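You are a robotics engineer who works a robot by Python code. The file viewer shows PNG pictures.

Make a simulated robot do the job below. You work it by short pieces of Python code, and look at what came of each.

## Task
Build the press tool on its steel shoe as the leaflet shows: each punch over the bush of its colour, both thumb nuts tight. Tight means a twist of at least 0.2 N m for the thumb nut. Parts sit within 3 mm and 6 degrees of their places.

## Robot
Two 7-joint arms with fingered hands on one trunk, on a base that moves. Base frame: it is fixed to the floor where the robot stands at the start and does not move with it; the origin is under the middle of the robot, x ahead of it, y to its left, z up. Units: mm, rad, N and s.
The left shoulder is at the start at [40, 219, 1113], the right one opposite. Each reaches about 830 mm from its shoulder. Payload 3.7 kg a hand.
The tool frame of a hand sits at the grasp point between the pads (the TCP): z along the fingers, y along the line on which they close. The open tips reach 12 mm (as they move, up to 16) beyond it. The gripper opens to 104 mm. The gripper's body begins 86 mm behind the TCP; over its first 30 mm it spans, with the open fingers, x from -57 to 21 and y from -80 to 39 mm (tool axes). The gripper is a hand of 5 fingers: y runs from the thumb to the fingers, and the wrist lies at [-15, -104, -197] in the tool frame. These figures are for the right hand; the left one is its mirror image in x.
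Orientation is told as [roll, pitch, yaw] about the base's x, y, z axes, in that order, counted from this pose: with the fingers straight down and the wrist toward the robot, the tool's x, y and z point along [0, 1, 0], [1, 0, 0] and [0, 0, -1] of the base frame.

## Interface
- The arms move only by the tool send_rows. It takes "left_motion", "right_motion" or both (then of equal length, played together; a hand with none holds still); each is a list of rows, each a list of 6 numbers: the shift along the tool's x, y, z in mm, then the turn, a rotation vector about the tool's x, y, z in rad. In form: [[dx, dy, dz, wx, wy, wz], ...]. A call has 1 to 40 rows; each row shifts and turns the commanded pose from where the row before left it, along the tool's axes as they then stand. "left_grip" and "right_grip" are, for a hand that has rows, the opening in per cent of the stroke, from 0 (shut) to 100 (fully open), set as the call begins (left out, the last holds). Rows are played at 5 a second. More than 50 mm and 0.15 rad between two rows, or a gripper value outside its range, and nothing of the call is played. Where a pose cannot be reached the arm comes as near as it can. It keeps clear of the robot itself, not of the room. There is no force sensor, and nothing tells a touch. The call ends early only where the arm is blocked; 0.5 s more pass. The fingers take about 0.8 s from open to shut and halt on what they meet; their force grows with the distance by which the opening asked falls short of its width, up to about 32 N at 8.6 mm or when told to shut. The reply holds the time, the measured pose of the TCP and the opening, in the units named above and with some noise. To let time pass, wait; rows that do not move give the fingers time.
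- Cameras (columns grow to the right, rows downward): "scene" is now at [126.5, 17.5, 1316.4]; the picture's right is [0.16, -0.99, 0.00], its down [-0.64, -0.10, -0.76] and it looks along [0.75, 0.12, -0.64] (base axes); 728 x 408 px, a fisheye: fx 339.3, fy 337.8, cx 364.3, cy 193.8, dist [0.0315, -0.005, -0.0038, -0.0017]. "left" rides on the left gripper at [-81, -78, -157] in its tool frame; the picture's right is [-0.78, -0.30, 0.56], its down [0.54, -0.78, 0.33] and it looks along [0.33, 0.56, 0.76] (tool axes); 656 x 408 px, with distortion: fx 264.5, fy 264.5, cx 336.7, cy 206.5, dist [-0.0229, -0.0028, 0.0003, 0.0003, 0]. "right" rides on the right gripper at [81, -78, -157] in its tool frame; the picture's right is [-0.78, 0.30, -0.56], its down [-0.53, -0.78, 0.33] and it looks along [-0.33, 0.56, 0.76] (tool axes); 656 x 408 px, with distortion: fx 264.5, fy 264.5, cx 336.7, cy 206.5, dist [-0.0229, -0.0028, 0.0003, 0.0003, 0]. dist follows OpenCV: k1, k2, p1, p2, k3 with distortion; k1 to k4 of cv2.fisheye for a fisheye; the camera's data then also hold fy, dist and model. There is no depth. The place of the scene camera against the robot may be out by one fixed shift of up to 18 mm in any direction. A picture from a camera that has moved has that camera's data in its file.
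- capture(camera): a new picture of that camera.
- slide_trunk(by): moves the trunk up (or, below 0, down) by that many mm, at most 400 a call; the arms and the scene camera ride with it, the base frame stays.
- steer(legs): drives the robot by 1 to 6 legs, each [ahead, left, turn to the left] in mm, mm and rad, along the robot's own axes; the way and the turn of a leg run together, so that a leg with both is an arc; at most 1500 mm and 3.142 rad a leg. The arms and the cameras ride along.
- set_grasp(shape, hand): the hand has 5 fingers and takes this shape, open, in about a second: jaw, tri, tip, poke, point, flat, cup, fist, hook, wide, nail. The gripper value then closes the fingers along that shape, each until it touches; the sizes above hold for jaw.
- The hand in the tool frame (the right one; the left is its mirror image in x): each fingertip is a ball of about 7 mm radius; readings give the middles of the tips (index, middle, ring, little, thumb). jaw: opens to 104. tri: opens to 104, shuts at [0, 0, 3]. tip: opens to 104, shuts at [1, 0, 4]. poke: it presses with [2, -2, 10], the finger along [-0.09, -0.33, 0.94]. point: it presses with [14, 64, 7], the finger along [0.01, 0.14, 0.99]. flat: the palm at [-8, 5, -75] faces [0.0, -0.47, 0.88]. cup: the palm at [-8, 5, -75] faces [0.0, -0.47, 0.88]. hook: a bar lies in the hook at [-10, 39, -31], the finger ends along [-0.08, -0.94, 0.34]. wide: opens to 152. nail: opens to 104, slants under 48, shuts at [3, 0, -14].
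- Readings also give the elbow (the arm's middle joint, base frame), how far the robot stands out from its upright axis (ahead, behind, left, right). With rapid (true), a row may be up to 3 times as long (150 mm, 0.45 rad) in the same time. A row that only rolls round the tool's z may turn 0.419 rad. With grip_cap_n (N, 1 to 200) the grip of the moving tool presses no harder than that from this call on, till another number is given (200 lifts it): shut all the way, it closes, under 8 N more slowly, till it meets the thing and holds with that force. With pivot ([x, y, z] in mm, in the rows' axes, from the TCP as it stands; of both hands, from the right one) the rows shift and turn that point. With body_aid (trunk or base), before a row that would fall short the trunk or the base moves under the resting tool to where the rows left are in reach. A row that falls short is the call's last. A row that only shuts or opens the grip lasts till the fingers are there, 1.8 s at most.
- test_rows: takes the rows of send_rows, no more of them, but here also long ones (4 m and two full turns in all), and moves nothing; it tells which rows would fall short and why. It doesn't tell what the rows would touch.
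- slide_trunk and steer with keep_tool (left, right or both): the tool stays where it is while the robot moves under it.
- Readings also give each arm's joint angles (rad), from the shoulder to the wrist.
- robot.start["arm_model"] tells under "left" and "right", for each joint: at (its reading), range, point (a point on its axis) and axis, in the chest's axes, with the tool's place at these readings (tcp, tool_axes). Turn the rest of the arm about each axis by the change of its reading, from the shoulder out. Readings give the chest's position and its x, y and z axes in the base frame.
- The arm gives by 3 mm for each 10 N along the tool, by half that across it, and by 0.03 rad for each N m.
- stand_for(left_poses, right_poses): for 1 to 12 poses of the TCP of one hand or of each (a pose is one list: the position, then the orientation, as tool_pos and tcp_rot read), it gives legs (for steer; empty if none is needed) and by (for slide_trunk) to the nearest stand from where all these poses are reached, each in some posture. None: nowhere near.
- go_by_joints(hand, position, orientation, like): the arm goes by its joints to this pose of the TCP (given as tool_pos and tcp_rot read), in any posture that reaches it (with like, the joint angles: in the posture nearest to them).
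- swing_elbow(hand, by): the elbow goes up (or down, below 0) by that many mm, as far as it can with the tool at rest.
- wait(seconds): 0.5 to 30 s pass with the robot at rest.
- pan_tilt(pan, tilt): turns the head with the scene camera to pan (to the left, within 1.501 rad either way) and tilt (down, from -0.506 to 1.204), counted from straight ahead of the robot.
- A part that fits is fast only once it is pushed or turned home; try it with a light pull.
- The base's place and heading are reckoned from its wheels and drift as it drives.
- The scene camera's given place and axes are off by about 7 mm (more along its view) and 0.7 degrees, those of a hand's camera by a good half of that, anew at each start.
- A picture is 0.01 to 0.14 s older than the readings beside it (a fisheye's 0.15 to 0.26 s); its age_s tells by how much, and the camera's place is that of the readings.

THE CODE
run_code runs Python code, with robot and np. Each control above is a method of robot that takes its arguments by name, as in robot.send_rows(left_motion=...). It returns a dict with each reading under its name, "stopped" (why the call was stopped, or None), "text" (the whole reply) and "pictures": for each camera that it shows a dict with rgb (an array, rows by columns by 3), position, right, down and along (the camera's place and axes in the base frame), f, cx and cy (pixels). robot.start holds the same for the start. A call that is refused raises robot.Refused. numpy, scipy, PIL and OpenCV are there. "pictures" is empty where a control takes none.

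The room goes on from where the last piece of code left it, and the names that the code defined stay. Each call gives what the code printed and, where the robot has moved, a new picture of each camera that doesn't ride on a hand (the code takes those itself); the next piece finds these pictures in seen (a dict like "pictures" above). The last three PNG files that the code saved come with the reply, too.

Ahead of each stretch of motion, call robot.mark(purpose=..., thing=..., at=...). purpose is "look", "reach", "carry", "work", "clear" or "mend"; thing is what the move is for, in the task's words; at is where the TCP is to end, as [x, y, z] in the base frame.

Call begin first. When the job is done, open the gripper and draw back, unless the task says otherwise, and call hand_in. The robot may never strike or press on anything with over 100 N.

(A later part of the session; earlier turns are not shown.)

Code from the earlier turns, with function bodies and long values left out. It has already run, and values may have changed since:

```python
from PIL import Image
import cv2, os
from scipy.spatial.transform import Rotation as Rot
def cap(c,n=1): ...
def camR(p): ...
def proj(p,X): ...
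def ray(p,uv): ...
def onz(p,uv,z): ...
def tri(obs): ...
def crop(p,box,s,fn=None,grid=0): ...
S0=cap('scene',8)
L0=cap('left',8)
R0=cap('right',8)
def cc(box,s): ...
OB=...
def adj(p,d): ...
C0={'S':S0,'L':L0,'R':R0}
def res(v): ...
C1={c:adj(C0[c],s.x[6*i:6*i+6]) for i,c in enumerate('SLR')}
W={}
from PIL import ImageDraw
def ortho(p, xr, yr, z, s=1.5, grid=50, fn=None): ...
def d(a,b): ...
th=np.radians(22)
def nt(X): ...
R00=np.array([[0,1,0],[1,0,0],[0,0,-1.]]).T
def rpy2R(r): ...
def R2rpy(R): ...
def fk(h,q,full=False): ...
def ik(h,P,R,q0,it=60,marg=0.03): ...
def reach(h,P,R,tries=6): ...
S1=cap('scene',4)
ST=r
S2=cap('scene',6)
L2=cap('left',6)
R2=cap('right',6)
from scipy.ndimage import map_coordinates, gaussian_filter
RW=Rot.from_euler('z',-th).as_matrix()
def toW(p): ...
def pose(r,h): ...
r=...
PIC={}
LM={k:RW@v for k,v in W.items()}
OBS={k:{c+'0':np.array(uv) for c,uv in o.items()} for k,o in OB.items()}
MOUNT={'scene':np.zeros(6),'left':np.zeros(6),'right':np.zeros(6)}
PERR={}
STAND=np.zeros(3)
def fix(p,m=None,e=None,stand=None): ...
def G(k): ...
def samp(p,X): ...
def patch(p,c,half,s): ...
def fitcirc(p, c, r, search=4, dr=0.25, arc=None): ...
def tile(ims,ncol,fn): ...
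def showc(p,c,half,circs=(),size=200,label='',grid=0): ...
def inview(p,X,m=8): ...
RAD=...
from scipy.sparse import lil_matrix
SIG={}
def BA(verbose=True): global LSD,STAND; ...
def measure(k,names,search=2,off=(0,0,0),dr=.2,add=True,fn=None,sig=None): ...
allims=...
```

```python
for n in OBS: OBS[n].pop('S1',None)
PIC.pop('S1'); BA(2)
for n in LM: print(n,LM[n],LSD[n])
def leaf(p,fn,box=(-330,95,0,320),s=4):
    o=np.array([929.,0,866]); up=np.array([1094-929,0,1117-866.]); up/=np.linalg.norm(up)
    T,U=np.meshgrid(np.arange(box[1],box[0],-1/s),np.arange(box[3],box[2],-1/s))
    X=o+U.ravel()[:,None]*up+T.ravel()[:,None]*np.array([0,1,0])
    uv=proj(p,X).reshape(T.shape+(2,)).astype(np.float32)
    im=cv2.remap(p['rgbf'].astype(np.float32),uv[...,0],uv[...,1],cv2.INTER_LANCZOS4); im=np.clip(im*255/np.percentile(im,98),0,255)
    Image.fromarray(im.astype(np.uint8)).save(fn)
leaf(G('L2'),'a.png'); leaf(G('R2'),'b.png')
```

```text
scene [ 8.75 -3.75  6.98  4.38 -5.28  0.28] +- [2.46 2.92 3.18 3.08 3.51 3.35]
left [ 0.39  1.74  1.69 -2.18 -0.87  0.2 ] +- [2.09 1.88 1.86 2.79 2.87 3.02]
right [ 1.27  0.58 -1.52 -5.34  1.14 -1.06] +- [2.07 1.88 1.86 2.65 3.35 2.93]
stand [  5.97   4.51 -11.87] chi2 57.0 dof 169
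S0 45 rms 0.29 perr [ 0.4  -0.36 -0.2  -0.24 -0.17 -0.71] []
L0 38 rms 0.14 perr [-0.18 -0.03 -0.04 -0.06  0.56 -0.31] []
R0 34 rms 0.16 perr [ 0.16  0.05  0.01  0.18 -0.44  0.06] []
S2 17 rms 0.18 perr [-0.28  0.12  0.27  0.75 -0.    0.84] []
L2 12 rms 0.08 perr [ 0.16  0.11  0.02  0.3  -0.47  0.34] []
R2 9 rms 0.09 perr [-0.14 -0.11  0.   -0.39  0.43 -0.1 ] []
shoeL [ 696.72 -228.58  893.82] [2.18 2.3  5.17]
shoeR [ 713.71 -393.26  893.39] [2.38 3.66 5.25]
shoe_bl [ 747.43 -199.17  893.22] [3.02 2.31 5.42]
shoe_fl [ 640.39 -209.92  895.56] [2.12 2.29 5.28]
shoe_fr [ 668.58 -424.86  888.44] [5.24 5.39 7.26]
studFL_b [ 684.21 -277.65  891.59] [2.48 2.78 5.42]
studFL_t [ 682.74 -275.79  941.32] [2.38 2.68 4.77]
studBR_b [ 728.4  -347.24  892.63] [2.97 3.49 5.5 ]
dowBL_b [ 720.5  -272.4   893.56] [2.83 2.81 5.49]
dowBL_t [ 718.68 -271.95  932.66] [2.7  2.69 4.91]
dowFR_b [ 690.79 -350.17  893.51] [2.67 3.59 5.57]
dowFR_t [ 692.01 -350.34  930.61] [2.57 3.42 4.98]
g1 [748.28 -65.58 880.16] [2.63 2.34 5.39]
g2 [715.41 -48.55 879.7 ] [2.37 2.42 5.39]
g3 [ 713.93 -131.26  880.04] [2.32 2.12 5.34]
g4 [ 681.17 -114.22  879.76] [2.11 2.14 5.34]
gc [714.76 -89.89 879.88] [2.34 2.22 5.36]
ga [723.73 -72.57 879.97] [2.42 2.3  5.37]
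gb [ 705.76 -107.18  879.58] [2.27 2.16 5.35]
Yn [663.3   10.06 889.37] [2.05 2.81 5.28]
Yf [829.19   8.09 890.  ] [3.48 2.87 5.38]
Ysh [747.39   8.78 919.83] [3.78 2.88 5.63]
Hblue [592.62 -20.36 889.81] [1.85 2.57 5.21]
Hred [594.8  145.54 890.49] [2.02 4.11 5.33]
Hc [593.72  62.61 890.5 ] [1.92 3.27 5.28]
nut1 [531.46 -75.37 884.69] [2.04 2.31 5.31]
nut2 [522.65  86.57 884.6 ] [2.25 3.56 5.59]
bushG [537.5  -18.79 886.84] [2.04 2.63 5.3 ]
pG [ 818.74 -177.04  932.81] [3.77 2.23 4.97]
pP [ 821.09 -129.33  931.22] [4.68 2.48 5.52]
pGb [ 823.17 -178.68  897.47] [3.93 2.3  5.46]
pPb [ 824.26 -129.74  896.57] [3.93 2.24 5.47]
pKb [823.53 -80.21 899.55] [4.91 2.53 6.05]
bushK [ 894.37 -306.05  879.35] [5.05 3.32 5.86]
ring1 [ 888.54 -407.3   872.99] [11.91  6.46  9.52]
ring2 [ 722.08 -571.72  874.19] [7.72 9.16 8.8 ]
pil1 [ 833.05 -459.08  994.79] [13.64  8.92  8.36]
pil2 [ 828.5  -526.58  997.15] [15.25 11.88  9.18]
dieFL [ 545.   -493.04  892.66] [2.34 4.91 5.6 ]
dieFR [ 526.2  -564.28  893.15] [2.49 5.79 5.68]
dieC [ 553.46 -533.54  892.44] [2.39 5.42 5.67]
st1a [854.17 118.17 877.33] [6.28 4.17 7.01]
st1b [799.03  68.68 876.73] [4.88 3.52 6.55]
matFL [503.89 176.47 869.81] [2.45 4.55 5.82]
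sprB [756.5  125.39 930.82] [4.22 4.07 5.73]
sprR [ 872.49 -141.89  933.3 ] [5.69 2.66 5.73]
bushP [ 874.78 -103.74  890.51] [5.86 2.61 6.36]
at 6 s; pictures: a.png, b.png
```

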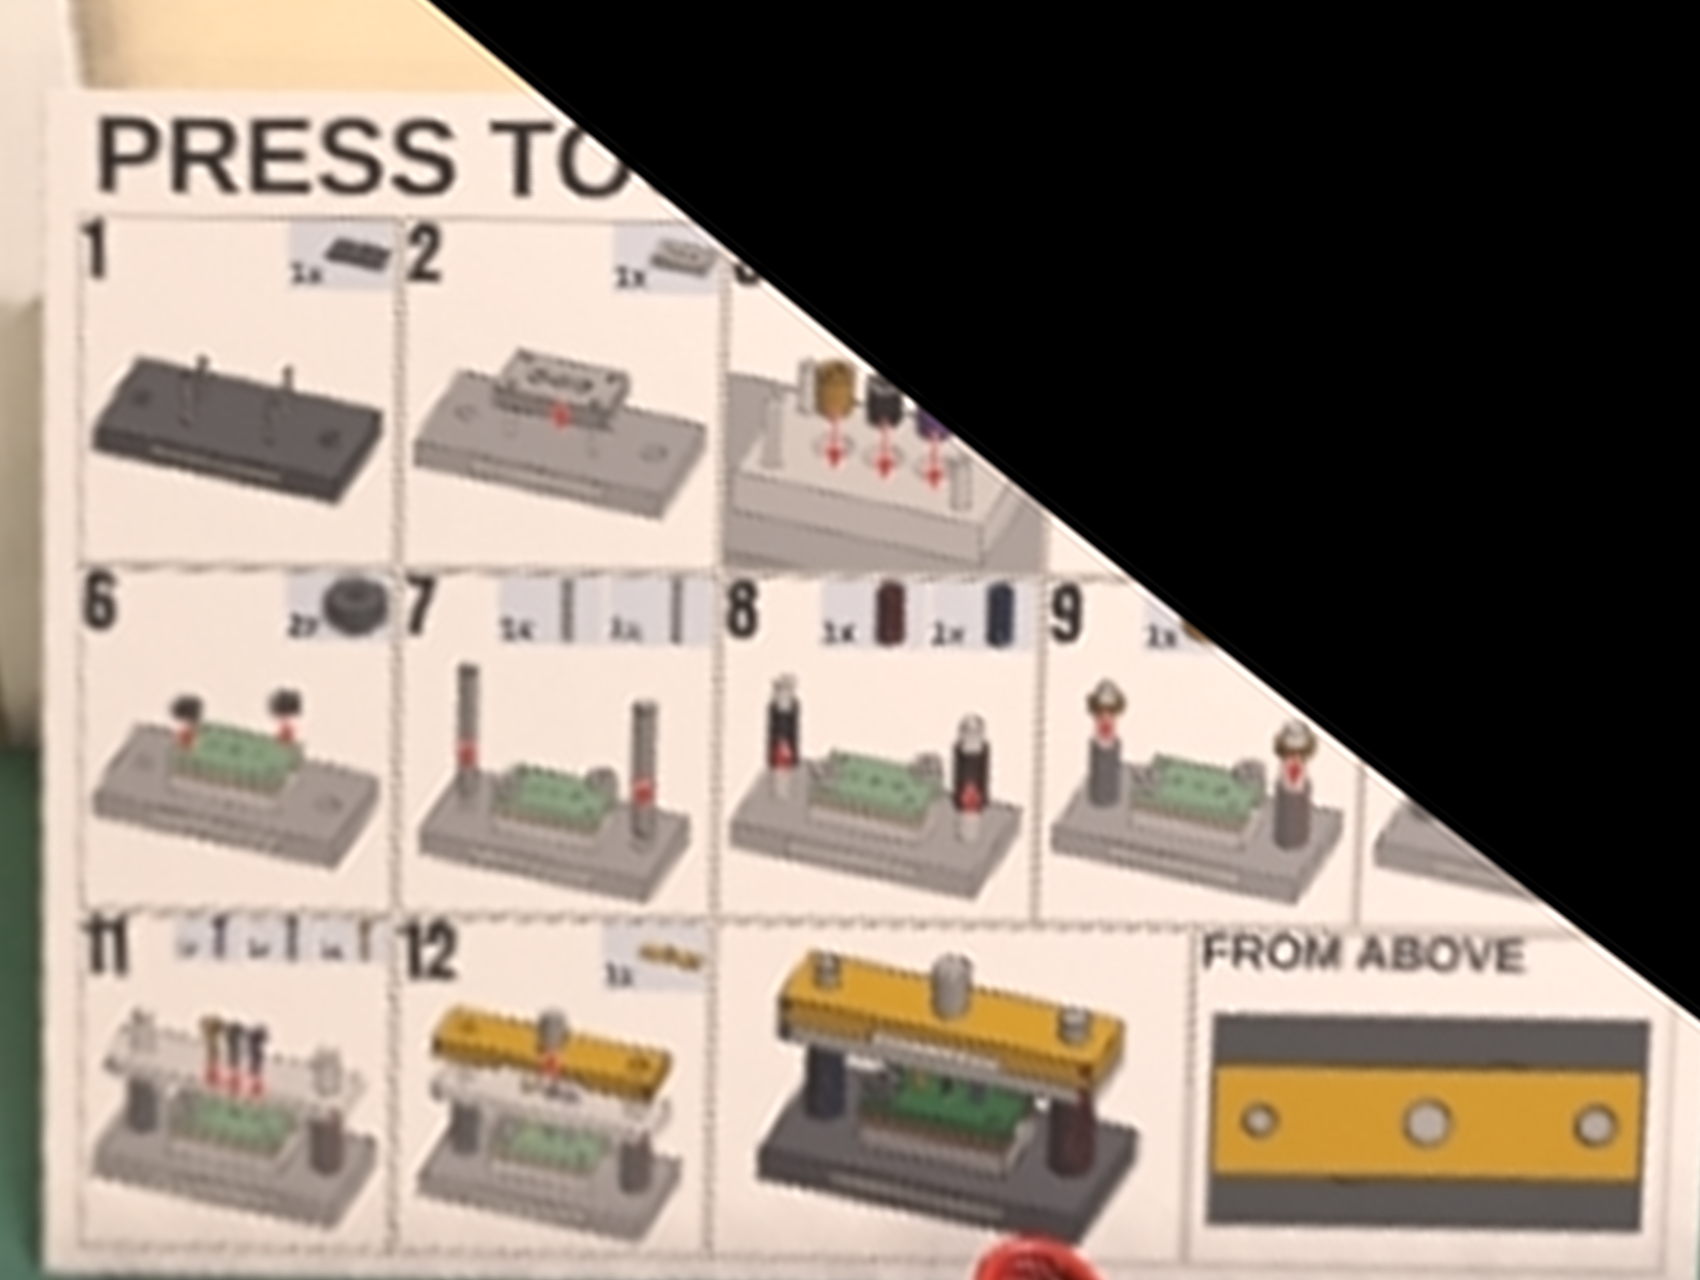

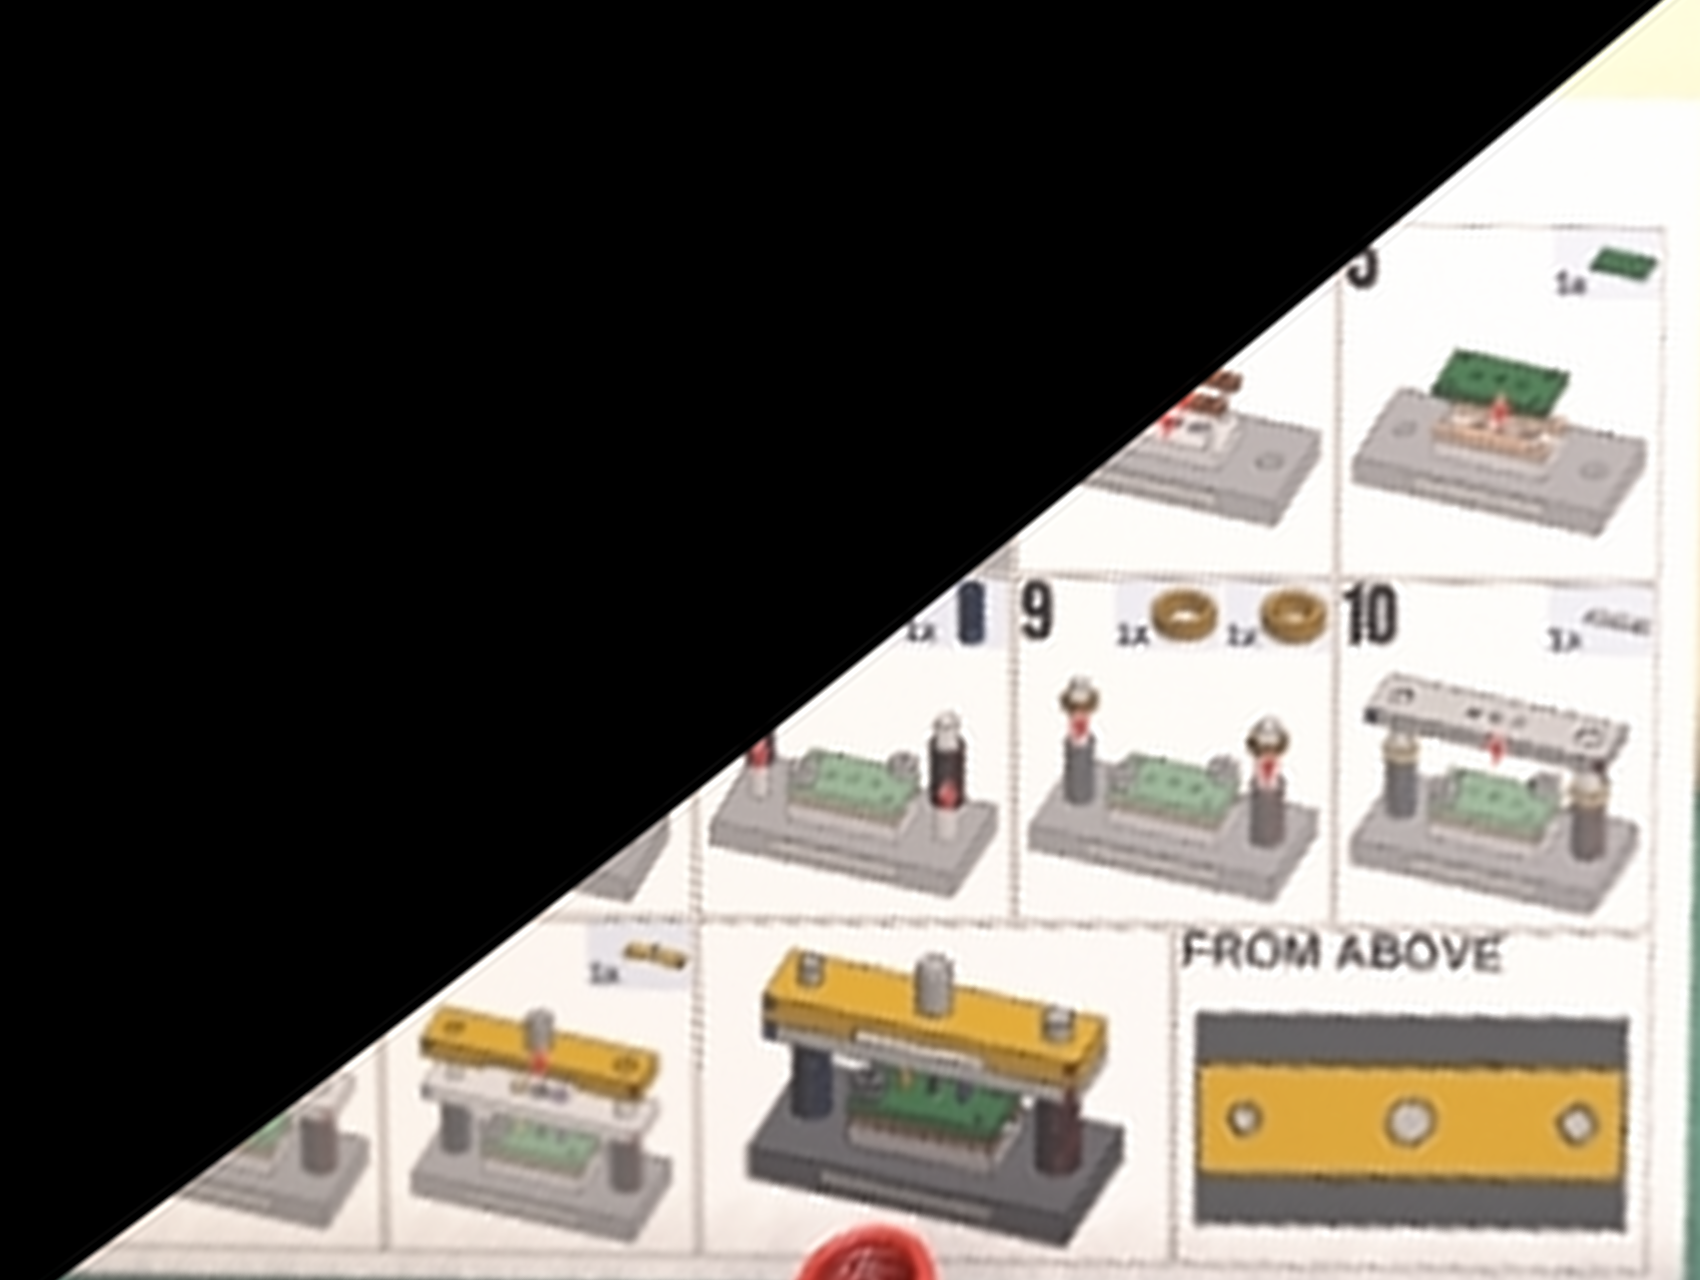

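```python
from scipy.spatial.transform import Slerp
from scipy.interpolate import PchipInterpolator
CMD={h:pose(ST,h) for h in ['left','right']}
TIPS=[]
def YR(yaw,pitch=0,roll=0): return Rot.from_euler('z',yaw,degrees=True).as_matrix()@Rot.from_euler('xy',[roll,pitch],degrees=True).as_matrix()@R00
def ypr(R): return np.degrees(R2rpy(R))[::-1]
def mark(purpose,thing,P): robot.mark(purpose=purpose,thing=thing,at=[float(round(v,1)) for v in RW.T@np.array(P,float)])
def path(h,wps,v=40,w=0.13,n=None,start=None):
    P0,R0_=start or CMD[h]; Ps=[P0]+[np.array(a[0],float) for a in wps]; Rs=[R0_]
    for a in wps: Rs.append(Rs[-1] if a[1] is None else a[1])
    L=[0]
    for i in range(1,len(Ps)): L.append(L[-1]+max(np.linalg.norm(Ps[i]-Ps[i-1])/v,Rot.from_matrix(Rs[i]@Rs[i-1].T).magnitude()/w,1e-3))
    L=np.array(L); f=PchipInterpolator(L,np.array(Ps)); sl=Slerp(L,Rot.from_matrix(Rs))
    N=n or (max(1,int(np.ceil(L[-1]))) if L[-1]<3 else int(np.ceil(L[-1]))+1)
    while True:
        wt=np.ones(N)
        if N>=4: wt[0]=wt[-1]=.5
        s=np.r_[0,np.cumsum(wt)]/wt.sum()*L[-1]; s=np.clip(s,0,L[-1]); PP=f(s); RR=sl(s).as_matrix()
        rows=[np.r_[RR[i].T@(PP[i+1]-PP[i]),Rot.from_matrix(RR[i].T@RR[i+1]).as_rotvec()] for i in range(N)]
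        if all(np.linalg.norm(r[:3])<49.5 and np.linalg.norm(r[3:])<.149 for r in rows) or n: break
        N+=1
    return [[float(x) for x in r] for r in rows],(Ps[-1],Rs[-1])
def note(r,hs):
    global ST
    ST=r
    for h in hs:
        P_,R_=pose(r,h); TIPS.append((h,r[h+'_shape'],r[h+'_grip_width'],np.array(r[h+'_fingertips'])))
        print(h,'at',P_,'ypr',ypr(R_),'err',P_-CMD[h][0],np.degrees(Rot.from_matrix(R_@CMD[h][1].T).as_rotvec()),'w',r[h+'_grip_width'],'t',r['clock'],'STOP '+str(r['stopped']) if r['stopped'] else '')
        print('   q',r[h+'_joint angles'],'elbow',(RW@np.array(r[h+'_elbow'])).round(),'tips',r[h+'_fingertips'][:2]+r[h+'_fingertips'][4:])
def go(h,wps,grip=None,v=40,w=0.13,cap_n=None,test=True,hold=0,other=None,ogrip=None,**kw):
    rows,end=path(h,wps,v,w); o='left' if h=='right' else 'right'; a={}; ends={h:end}
    if other:
        r2,e2=path(o,other); N=max(len(rows),len(r2)); rows,_=path(h,wps,v,w,n=N); r2,_=path(o,other,n=N); a[o+'_motion']=r2+[[0]*6]*hold; ends[o]=e2
    a[h+'_motion']=rows+[[0]*6]*hold
    if test:
        t=robot.test_rows(**a)['text']
        if test==2: print(t); return
        if 'short' in t and not t.lower().startswith('no'): print('TEST:',t); raise RuntimeError('reach')
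    if grip is not None: a[h+'_grip']=float(np.clip(grip/104*100,0,100))
    if ogrip is not None: a[o+'_grip']=float(np.clip(ogrip/104*100,0,100))
    if cap_n: a['grip_cap_n']=cap_n
    r=robot.send_rows(**a,**kw); CMD.update(ends); note(r,list(ends)); return r
def grip(h,wd,cap_n=None,rows=1):
    a={h+'_motion':[[0]*6]*rows,h+'_grip':float(np.clip(wd/104*100,0,100))}
    if cap_n: a['grip_cap_n']=cap_n
    r=robot.send_rows(**a); note(r,[h]); return r
def shape(h,s):
    r=robot.set_grasp(shape=s,hand=h); note(r,[h]); print(r[h+'_fingertips']); return r
NP=[2]
def snap(c,n=4,add=True):
    p=toW(cap(c,n)); NP[0]+=1; k=c[0].upper()+str(NP[0]); p['id']=k; p['stand']=1
    if c!='scene': p['tcp']=pose(ST,c); p['cmd']=CMD[c]; p['tips']=np.array(ST[c+'_fingertips'])
    ALL[k]=p
    if add: PIC[k]=p
    print('picture',k); return k
ALL=dict(PIC)
def G(k): return fix(ALL[k])
go('right',[((553,-533,965),YR(-15))],test=2)
```

```text
right hand would fall short: row 6, 7, 8 (row 6: joint 4 at its end (1 is at the shoulder); short by 11.0 mm and 0.017 rad; the last pose is in reach with the trunk moved by -200.0 mm; with body_aid the robot looks for a place from which the rows are in reach)
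right fingertips at the last pose, as now bent (base frame): [[768.0, -276.0, 964.0], [771.0, -293.0, 963.0], [773.0, -310.0, 967.0], [773.0, -325.0, 986.0], [653.0, -297.0, 964.0]]
at 6 s; pictures: scene
```

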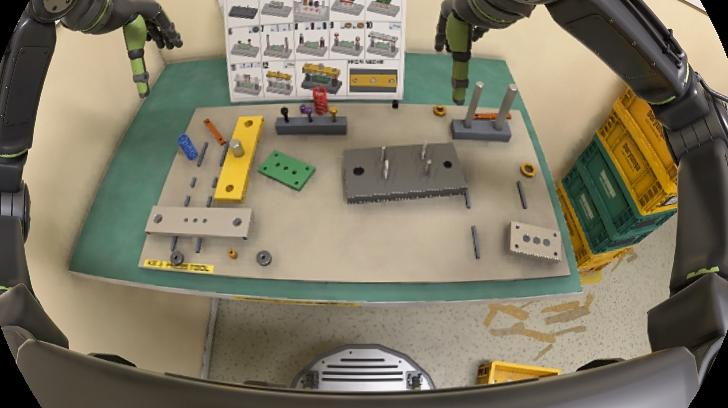

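```python
def toC(P,R):
    c=np.array(ST['chest position']); A=np.array(ST['chest axes']).T
    return A.T@(RW.T@np.array(P,float)-c), A.T@RW.T@R
def ikW(h,P,R,q0=None,marg=0.02):
    return ik(h,*toC(P,R),q0 if q0 is not None else ST[h+'_joint angles'],marg=marg)
for P in [(553,-533,965),(553,-533,940),(553,-533,920),(553,-533,887),(570,-533,950),(580,-520,965)]:
    q,e=ikW('right',P,YR(-15)); print(P,q,round(e,1))
    rows,_=path('right',[(P,YR(-15))]); print('   ',robot.test_rows(right_motion=rows)['text'].split('\n')[0][:230])
```

```text
(553, -533, 965) [ 0.72  1.46 -0.9   2.49  0.82 -1.36  1.33] 20.6
    right hand would fall short: row 6, 7, 8 (row 6: joint 4 at its end (1 is at the shoulder); short by 11.0 mm and 0.017 rad; the last pose is in reach with the trunk moved by -200.0 mm; with body_aid the robot looks for a place fro
(553, -533, 940) [ 0.71  1.46 -1.03  2.49  0.68 -1.31  1.4 ] 15.8
    right hand would fall short: row 7, 8, 9 (row 7: joint 4 at its end (1 is at the shoulder); short by 17.0 mm and 0.017 rad; the last pose is in reach with the trunk moved by -200.0 mm; with body_aid the robot looks for a place fro
(553, -533, 920) [ 0.74  1.45 -1.16  2.49  0.56 -1.28  1.46] 10.2
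    right hand would fall short: row 7, 8 (row 7: joint 4 at its end (1 is at the shoulder); short by 9.0 mm and 0.0 rad; the last pose is in reach with the trunk moved by -250.0 mm; with body_aid the robot looks for a place from whic
(553, -533, 887) [ 0.81  1.43 -1.39  2.48  0.37 -1.25  1.58] 0.0
    every row is in reach
(570, -533, 950) [ 0.89  1.44 -1.16  2.49  0.69 -1.34  1.41] 6.2
    right hand would fall short: row 8 (row 8: joint 4 at its end (1 is at the shoulder); short by 10.0 mm and 0.017 rad; the last pose is in reach with the trunk moved by -150.0 mm; with body_aid the robot looks for a place from whic
(580, -520, 965) [ 0.97  1.37 -1.16  2.49  0.74 -1.43  1.41] 4.5
    every row is in reach
at 6 s; pictures: scene
```

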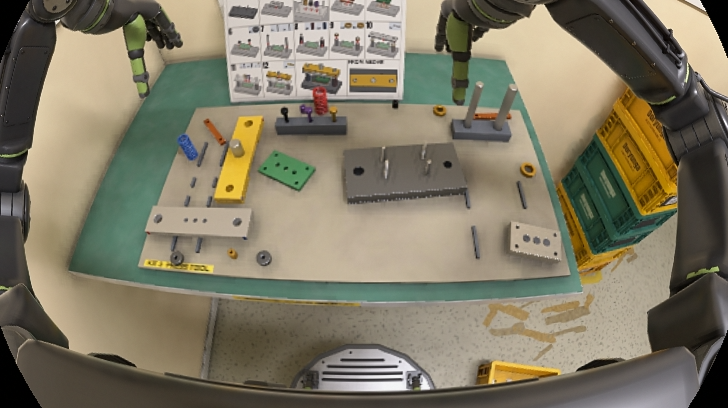

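```python
mark('reach','die block',(553,-533,887))
r=robot.slide_trunk(by=19,keep_tool='both'); note(r,['left','right']); print(r['chest position'])
shape('right','tri')
for P in [(553,-533,920),(553,-533,905),(553,-533,887),(560,-531,935),(565,-531,945)]:
    rows,_=path('right',[(P,YR(-15))]); print(P,robot.test_rows(right_motion=rows)['text'].split('\n')[0][:130])
go('right',[((600,-490,1000),YR(-10)),((565,-531,940),YR(-15))],grip=82)
kR=snap('right'); kS=snap('scene'); crop(ALL[kR],(0,0,656,408),2,'a.png',grid=50)
```

```text
left at [ 705.58   54.99 1139.2 ] ypr [ 0.23  0.06 -0.11] err [-0.08 -1.26  0.1 ] [0. 0. 0.] w 103.4 t 7.0 
   q [1.101, 0.951, -0.557, 1.988, 1.056, -1.77, 0.674] elbow [ 436.  237. 1156.] tips [[-6.1, 58.4, 3.5], [10.9, 59.5, 3.5], [0.1, -58.7, 1.2]]
right at [ 694.46 -356.4  1118.8 ] ypr [-0.06  0.29 -0.06] err [-1.47 -0.7   1.1 ] [0. 0. 0.] w 103.7 t 7.0 
   q [1.473, 0.672, -1.141, 2.056, 1.033, -1.751, 1.208] elbow [ 516. -640. 1212.] tips [[6.0, 58.0, 2.8], [-10.7, 59.0, 3.8], [0.6, -58.7, 1.4]]
[293.5, -133.6, 1228.4]
right at [ 694.74 -356.51 1119.  ] ypr [-0.06  0.29 -0.06] err [-1.19 -0.81  1.3 ] [0. 0. 0.] w 102.2 t 7.9 
   q [1.473, 0.672, -1.14, 2.056, 1.033, -1.752, 1.208] elbow [ 517. -636. 1212.] tips [[7.4, 57.3, 2.3], [-8.5, 59.3, 3.7], [0.6, -58.7, 1.4]]
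[[7.4, 57.3, 2.3], [-8.5, 59.3, 3.7], [-24.9, -6.6, -49.9], [-36.8, -9.2, -57.0], [0.6, -58.7, 1.4]]
(553, -533, 920) every row is in reach
(553, -533, 905) every row is in reach
(553, -533, 887) every row is in reach
(560, -531, 935) every row is in reach
(565, -531, 945) every row is in reach
right at [ 562.91 -533.3   939.4 ] ypr [-14.84  -0.17   0.17] err [-2.09 -2.3  -0.6 ] [ 0.12 -0.21  0.16] w 82.1 t 10.2 
   q [0.871, 1.44, -1.311, 2.506, 0.504, -1.29, 1.51] elbow [ 305. -765. 1198.] tips [[7.8, 48.5, 4.0], [-8.2, 47.4, 4.3], [0.5, -48.9, 2.9]]
picture R3
picture S4
at 10 s; pictures: scene, a.png
```

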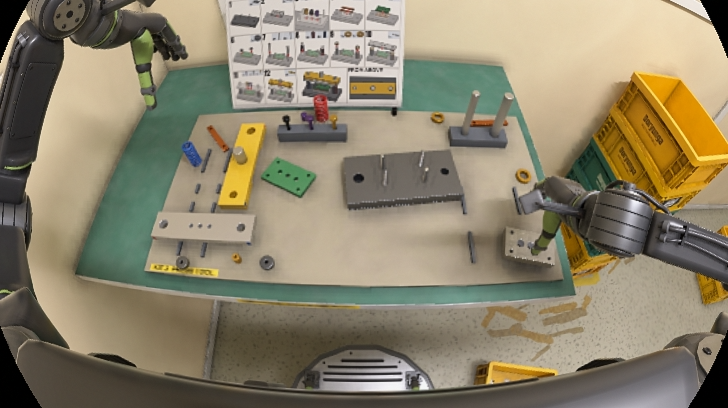

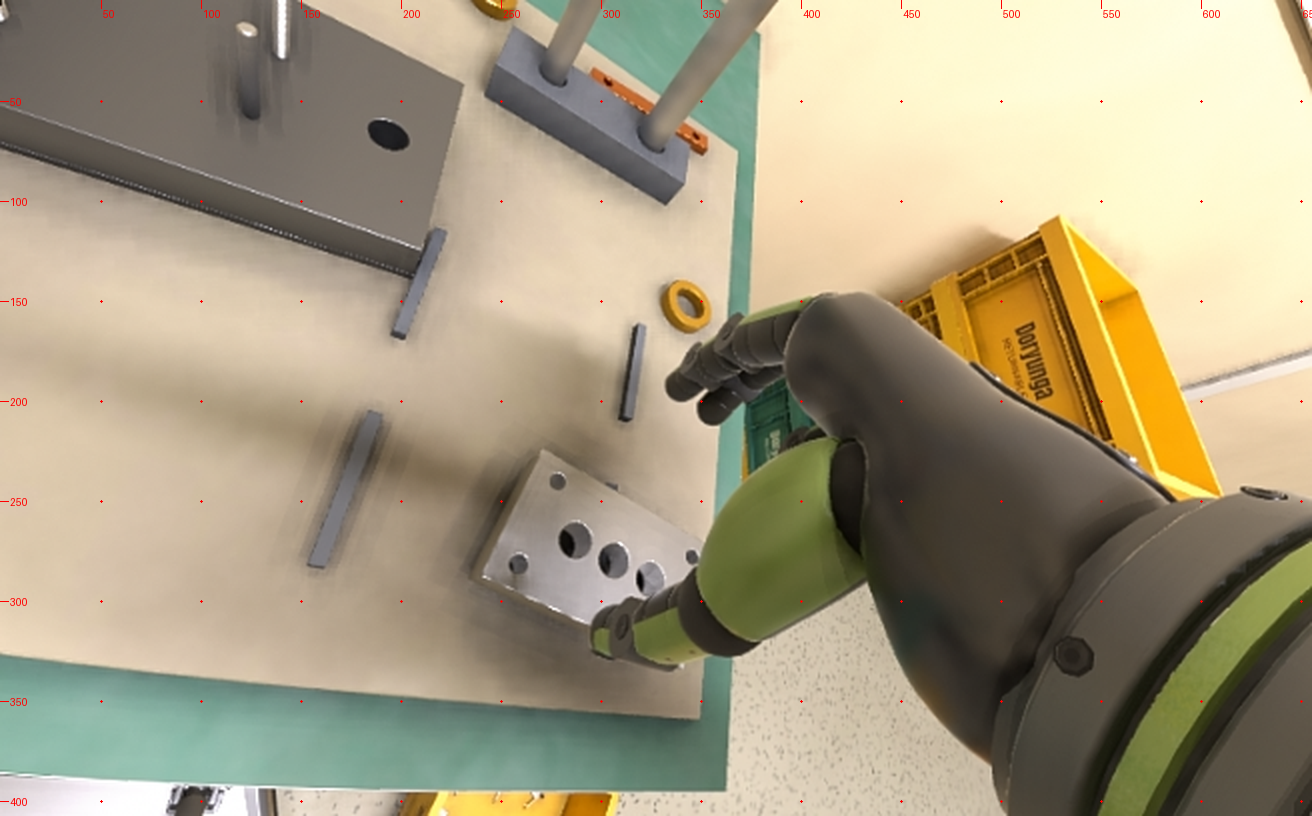

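```python
a=np.radians(-14.8); ex=np.array([np.cos(a),np.sin(a),0]); ey=np.array([-np.sin(a),np.cos(a),0])
c=LM['dieC']
LM['dieBL']=c+18.4*ex+36.8*ey; LM['dieBR']=c+18.4*ex-36.8*ey; LM['dieL']=c+19.5*ey; LM['dieR']=c-19.5*ey
RAD.update(dieBL=3.5,dieBR=3.5,dieFL=3.5,dieFR=3.5,dieL=7.2,dieR=7.2,dieC=7.2)
dn=['dieFL','dieBL','dieBR','dieL','dieC','dieR']
o,i1=measure('R3',dn+['shoeR'],search=4)
o2,i2=measure('S2',dn+['dieFR'],search=2)
o3,i3=measure('S4',['shoeL','shoeR','Hblue','Hred','Yn','Yf','gc','dieFL','dieBL'],search=3)
tile(i1+i2+i3,9,'a.png'); BA()
for n in dn+['dieFR','shoeL','shoeR','gc']: print(n,LM[n],LSD[n],o.get(n))
tile([crop(ALL['R3'],(225,215,375,345),6),crop(ALL['S0'],(505,170,580,220),10)],2,'b.png')
```

```text
scene [ 7.38  0.51  0.96  3.28 -2.12  1.54] +- [2.   2.26 1.74 2.87 2.91 2.43]
left [-2.02  4.15  3.24 -0.79  0.32  2.23] +- [1.71 1.7  1.71 2.63 2.66 2.23]
right [ 0.34  1.86 -1.71 -8.88  5.18  0.43] +- [1.75 1.69 1.7  2.39 2.33 2.26]
stand [  0.95   6.56 -11.67] chi2 79.0 dof 197
L2 12 rms 0.07 perr [ 0.12  0.14 -0.02  0.42 -0.35  0.29] []
R2 9 rms 0.10 perr [-0.25 -0.2  -0.03 -0.59  0.77 -0.22] []
R3 7 rms 0.05 perr [ 0.18  0.06 -0.08  0.09 -0.21 -0.03] []
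S4 9 rms 0.26 perr [-0.6  -0.06  0.78  0.55 -0.06 -0.07] []
dieFL [ 540.87 -499.41  884.09] [1.75 2.05 2.24] (array([ 541.08, -496.76,  892.66]), 3.6326071393833494, np.float64(4.981720870041174))
dieBL [ 578.12 -509.48  882.64] [2.06 2.3  3.42] (array([ 576.6 , -505.84,  892.44]), 3.4696148402336924, np.float64(4.659327250916061))
dieBR [ 559.23 -583.08  882.72] [2.04 3.14 3.88] (array([ 558.82, -576.22,  892.44]), 3.3222278353925487, np.float64(5.25631485965495))
dieL [ 554.99 -522.    883.16] [1.91 2.38 3.49] (array([ 554.64, -518.09,  892.44]), 7.23362923356561, np.float64(5.427279344249303))
dieC [ 549.86 -541.07  883.64] [1.82 2.23 2.39] (array([ 549.89, -536.61,  892.44]), 7.139582552849669, np.float64(5.7418314701133095))
dieR [ 544.76 -559.91  884.55] [1.9  2.7  3.47] (array([ 545.22, -555.24,  892.44]), 7.2205576548220245, np.float64(4.59717011894821))
dieFR [ 521.96 -572.53  884.35] [2.03 2.76 2.8 ] None
shoeL [ 696.97 -229.39  884.73] [1.96 1.82 2.13] None
shoeR [ 713.24 -397.3   885.62] [1.99 1.99 1.92] (array([ 707.82, -397.38,  893.39]), 6.640000000000001, np.float64(2.908197299428229))
gc [715.99 -87.87 870.08] [2.04 1.77 2.23] None
at 10 s; pictures: a.png, b.png
```

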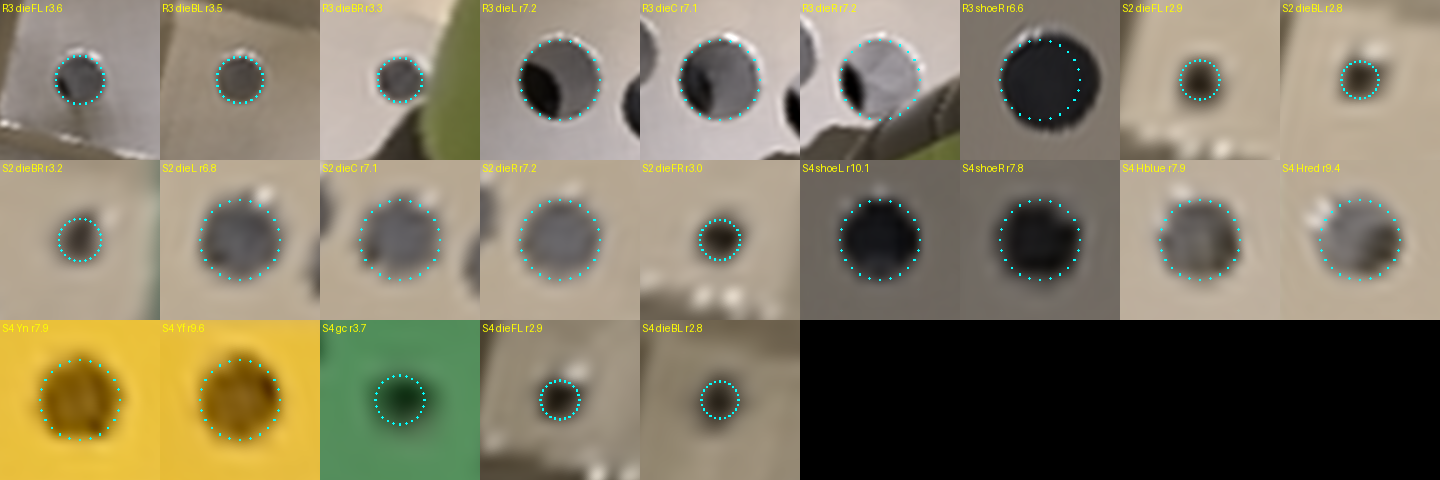

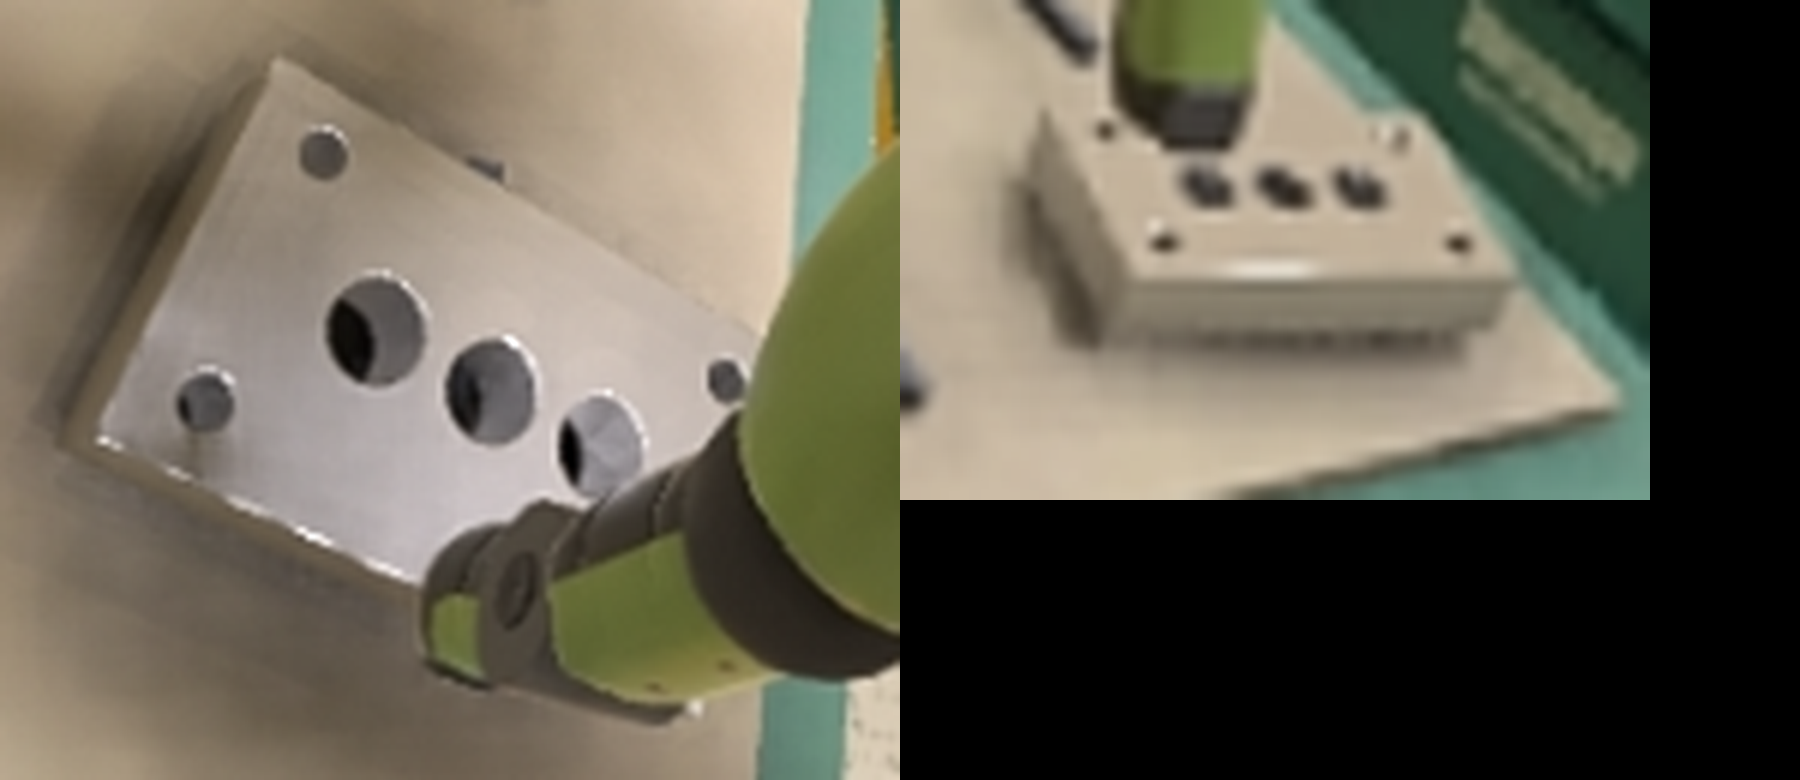

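```python
o,i1=measure('R3',['shoeR'],search=4); BA()
for n in dn+['dieFR','shoeL','shoeR','gc','matFL']: print(n,LM[n],LSD[n])
def dist(a,b): return np.linalg.norm(LM[a]-LM[b]).round(2)
print([dist(*x) for x in [('dieFL','dieFR'),('dieBL','dieBR'),('dieFL','dieBL'),('dieL','dieR'),('g1','g3'),('g2','g4'),('g1','g2'),('g3','g4'),('ga','gb'),('shoeL','shoeR'),('Hblue','Hred'),('Yn','Yf')]])
def over(k,box,s,pts=(),circs=(),balls=(),lines=(),grid=0,p=None,gain=1):
    p=p or G(k); q=dict(p)
    if gain!=1: q['rgb']=(255*(p['rgbf']/255)**(1/gain)).clip(0,255).astype(np.uint8)
    box=tuple(int(round(b)) for b in box); im=crop(q,box,s,grid=grid); d=ImageDraw.Draw(im); f=lambda uv:(uv-box[:2]+.5)*s
    for X in pts:
        a,b=f(proj(p,X)[0]); d.line([a-4,b,a+4,b],fill=(255,0,255)); d.line([a,b-4,a,b+4],fill=(255,0,255))
    an=np.linspace(0,2*np.pi,32,endpoint=False)
    for X,r,*cl in circs:
        for a,b in f(proj(p,np.array(X)+r*np.c_[np.cos(an),np.sin(an),0*an])): d.ellipse([a-.8,b-.8,a+.8,b+.8],fill=cl[0] if cl else (0,255,255))
    for X,r in balls:
        v=X-p['position']; v/=np.linalg.norm(v); e1=np.cross(v,[0,0,1.]); e1/=np.linalg.norm(e1); e2=np.cross(v,e1)
        for a,b in f(proj(p,X+r*(np.outer(np.cos(an),e1)+np.outer(np.sin(an),e2)))): d.ellipse([a-.8,b-.8,a+.8,b+.8],fill=(255,255,0))
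    for A,B in lines:
        for a,b in f(proj(p,np.linspace(A,B,20))): d.ellipse([a-.8,b-.8,a+.8,b+.8],fill=(0,255,0))
    return im
def tipsW(k):
    p=ALL[k]; P_,R_=p['tcp']; return P_+p['tips']@R_.T
ALL['R0']['tcp']=pose(robot.start,'right'); ALL['R0']['tips']=np.array(robot.start['right_fingertips'])
ALL['L0']['tcp']=pose(robot.start,'left'); ALL['L0']['tips']=np.array(robot.start['left_fingertips'])
T=tipsW('R3'); T0=tipsW('L0'); pl=fix(ALL['L0'],stand=np.zeros(3))
tile([over('R3',(320,160,390,230),9,balls=[(t,7) for t in T],gain=1.5),over('R3',(280,280,350,350),9,balls=[(t,7) for t in T],gain=1.5),
      over('L0',(280,155,350,225),9,balls=[(t,7) for t in T0],p=pl,gain=1.5),over('L0',(335,300,405,370),9,balls=[(t,7) for t in T0],p=pl,gain=1.5)],2,'a.png')
P_,R_=ALL['R3']['tcp']; print(R_.T@(ALL['R3']['position']-P_),(R_.T@camR(ALL['R3'])).T.ravel().round(3).tolist())
```

```text
scene [ 9.48  0.98  0.26  3.27 -3.36 -0.28] +- [2.   2.26 1.74 2.86 2.91 2.43]
left [-1.56  4.05  3.08 -1.82  0.12  0.05] +- [1.71 1.7  1.71 2.62 2.66 2.23]
right [ 1.95  2.37 -1.07 -7.63  4.48 -2.08] +- [1.75 1.69 1.69 2.39 2.33 2.27]
stand [  0.61   6.59 -12.19] chi2 74.0 dof 197
L2 12 rms 0.07 perr [ 0.14  0.14 -0.01  0.42 -0.41  0.22] []
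R2 9 rms 0.10 perr [-0.18 -0.2  -0.01 -0.68  0.55 -0.14] []
R3 7 rms 0.03 perr [ 0.09  0.08 -0.04  0.1  -0.06  0.14] []
S4 9 rms 0.23 perr [-0.6  -0.16  0.76  0.45 -0.2  -0.24] []
dieFL [ 540.95 -501.41  883.66] [1.75 2.04 2.22]
dieBL [ 578.14 -511.17  882.81] [2.06 2.29 3.41]
dieBR [ 559.72 -585.53  881.95] [2.05 3.13 3.87]
dieL [ 555.15 -523.94  882.89] [1.91 2.38 3.48]
dieC [ 550.15 -543.28  882.99] [1.82 2.22 2.37]
dieR [ 545.06 -562.16  884.  ] [1.9  2.69 3.46]
dieFR [ 522.36 -575.13  883.5 ] [2.03 2.74 2.78]
shoeL [ 697.7  -230.87  883.1 ] [1.96 1.82 2.12]
shoeR [ 714.93 -399.87  883.22] [2.   2.   1.91]
gc [716.38 -88.72 868.46] [2.04 1.77 2.23]
matFL [500.27 184.68 857.81] [1.92 2.1  3.17]
[np.float64(76.03), np.float64(76.61), np.float64(38.46), np.float64(39.53), np.float64(76.01), np.float64(75.94), np.float64(37.99), np.float64(37.87), np.float64(39.99), np.float64(169.87), np.float64(170.18), np.float64(170.33)]
[  82.45  -77.72 -155.19] [-0.776, 0.296, -0.557, -0.534, -0.777, 0.332, -0.334, 0.555, 0.761]
at 10 s; pictures: a.png
```

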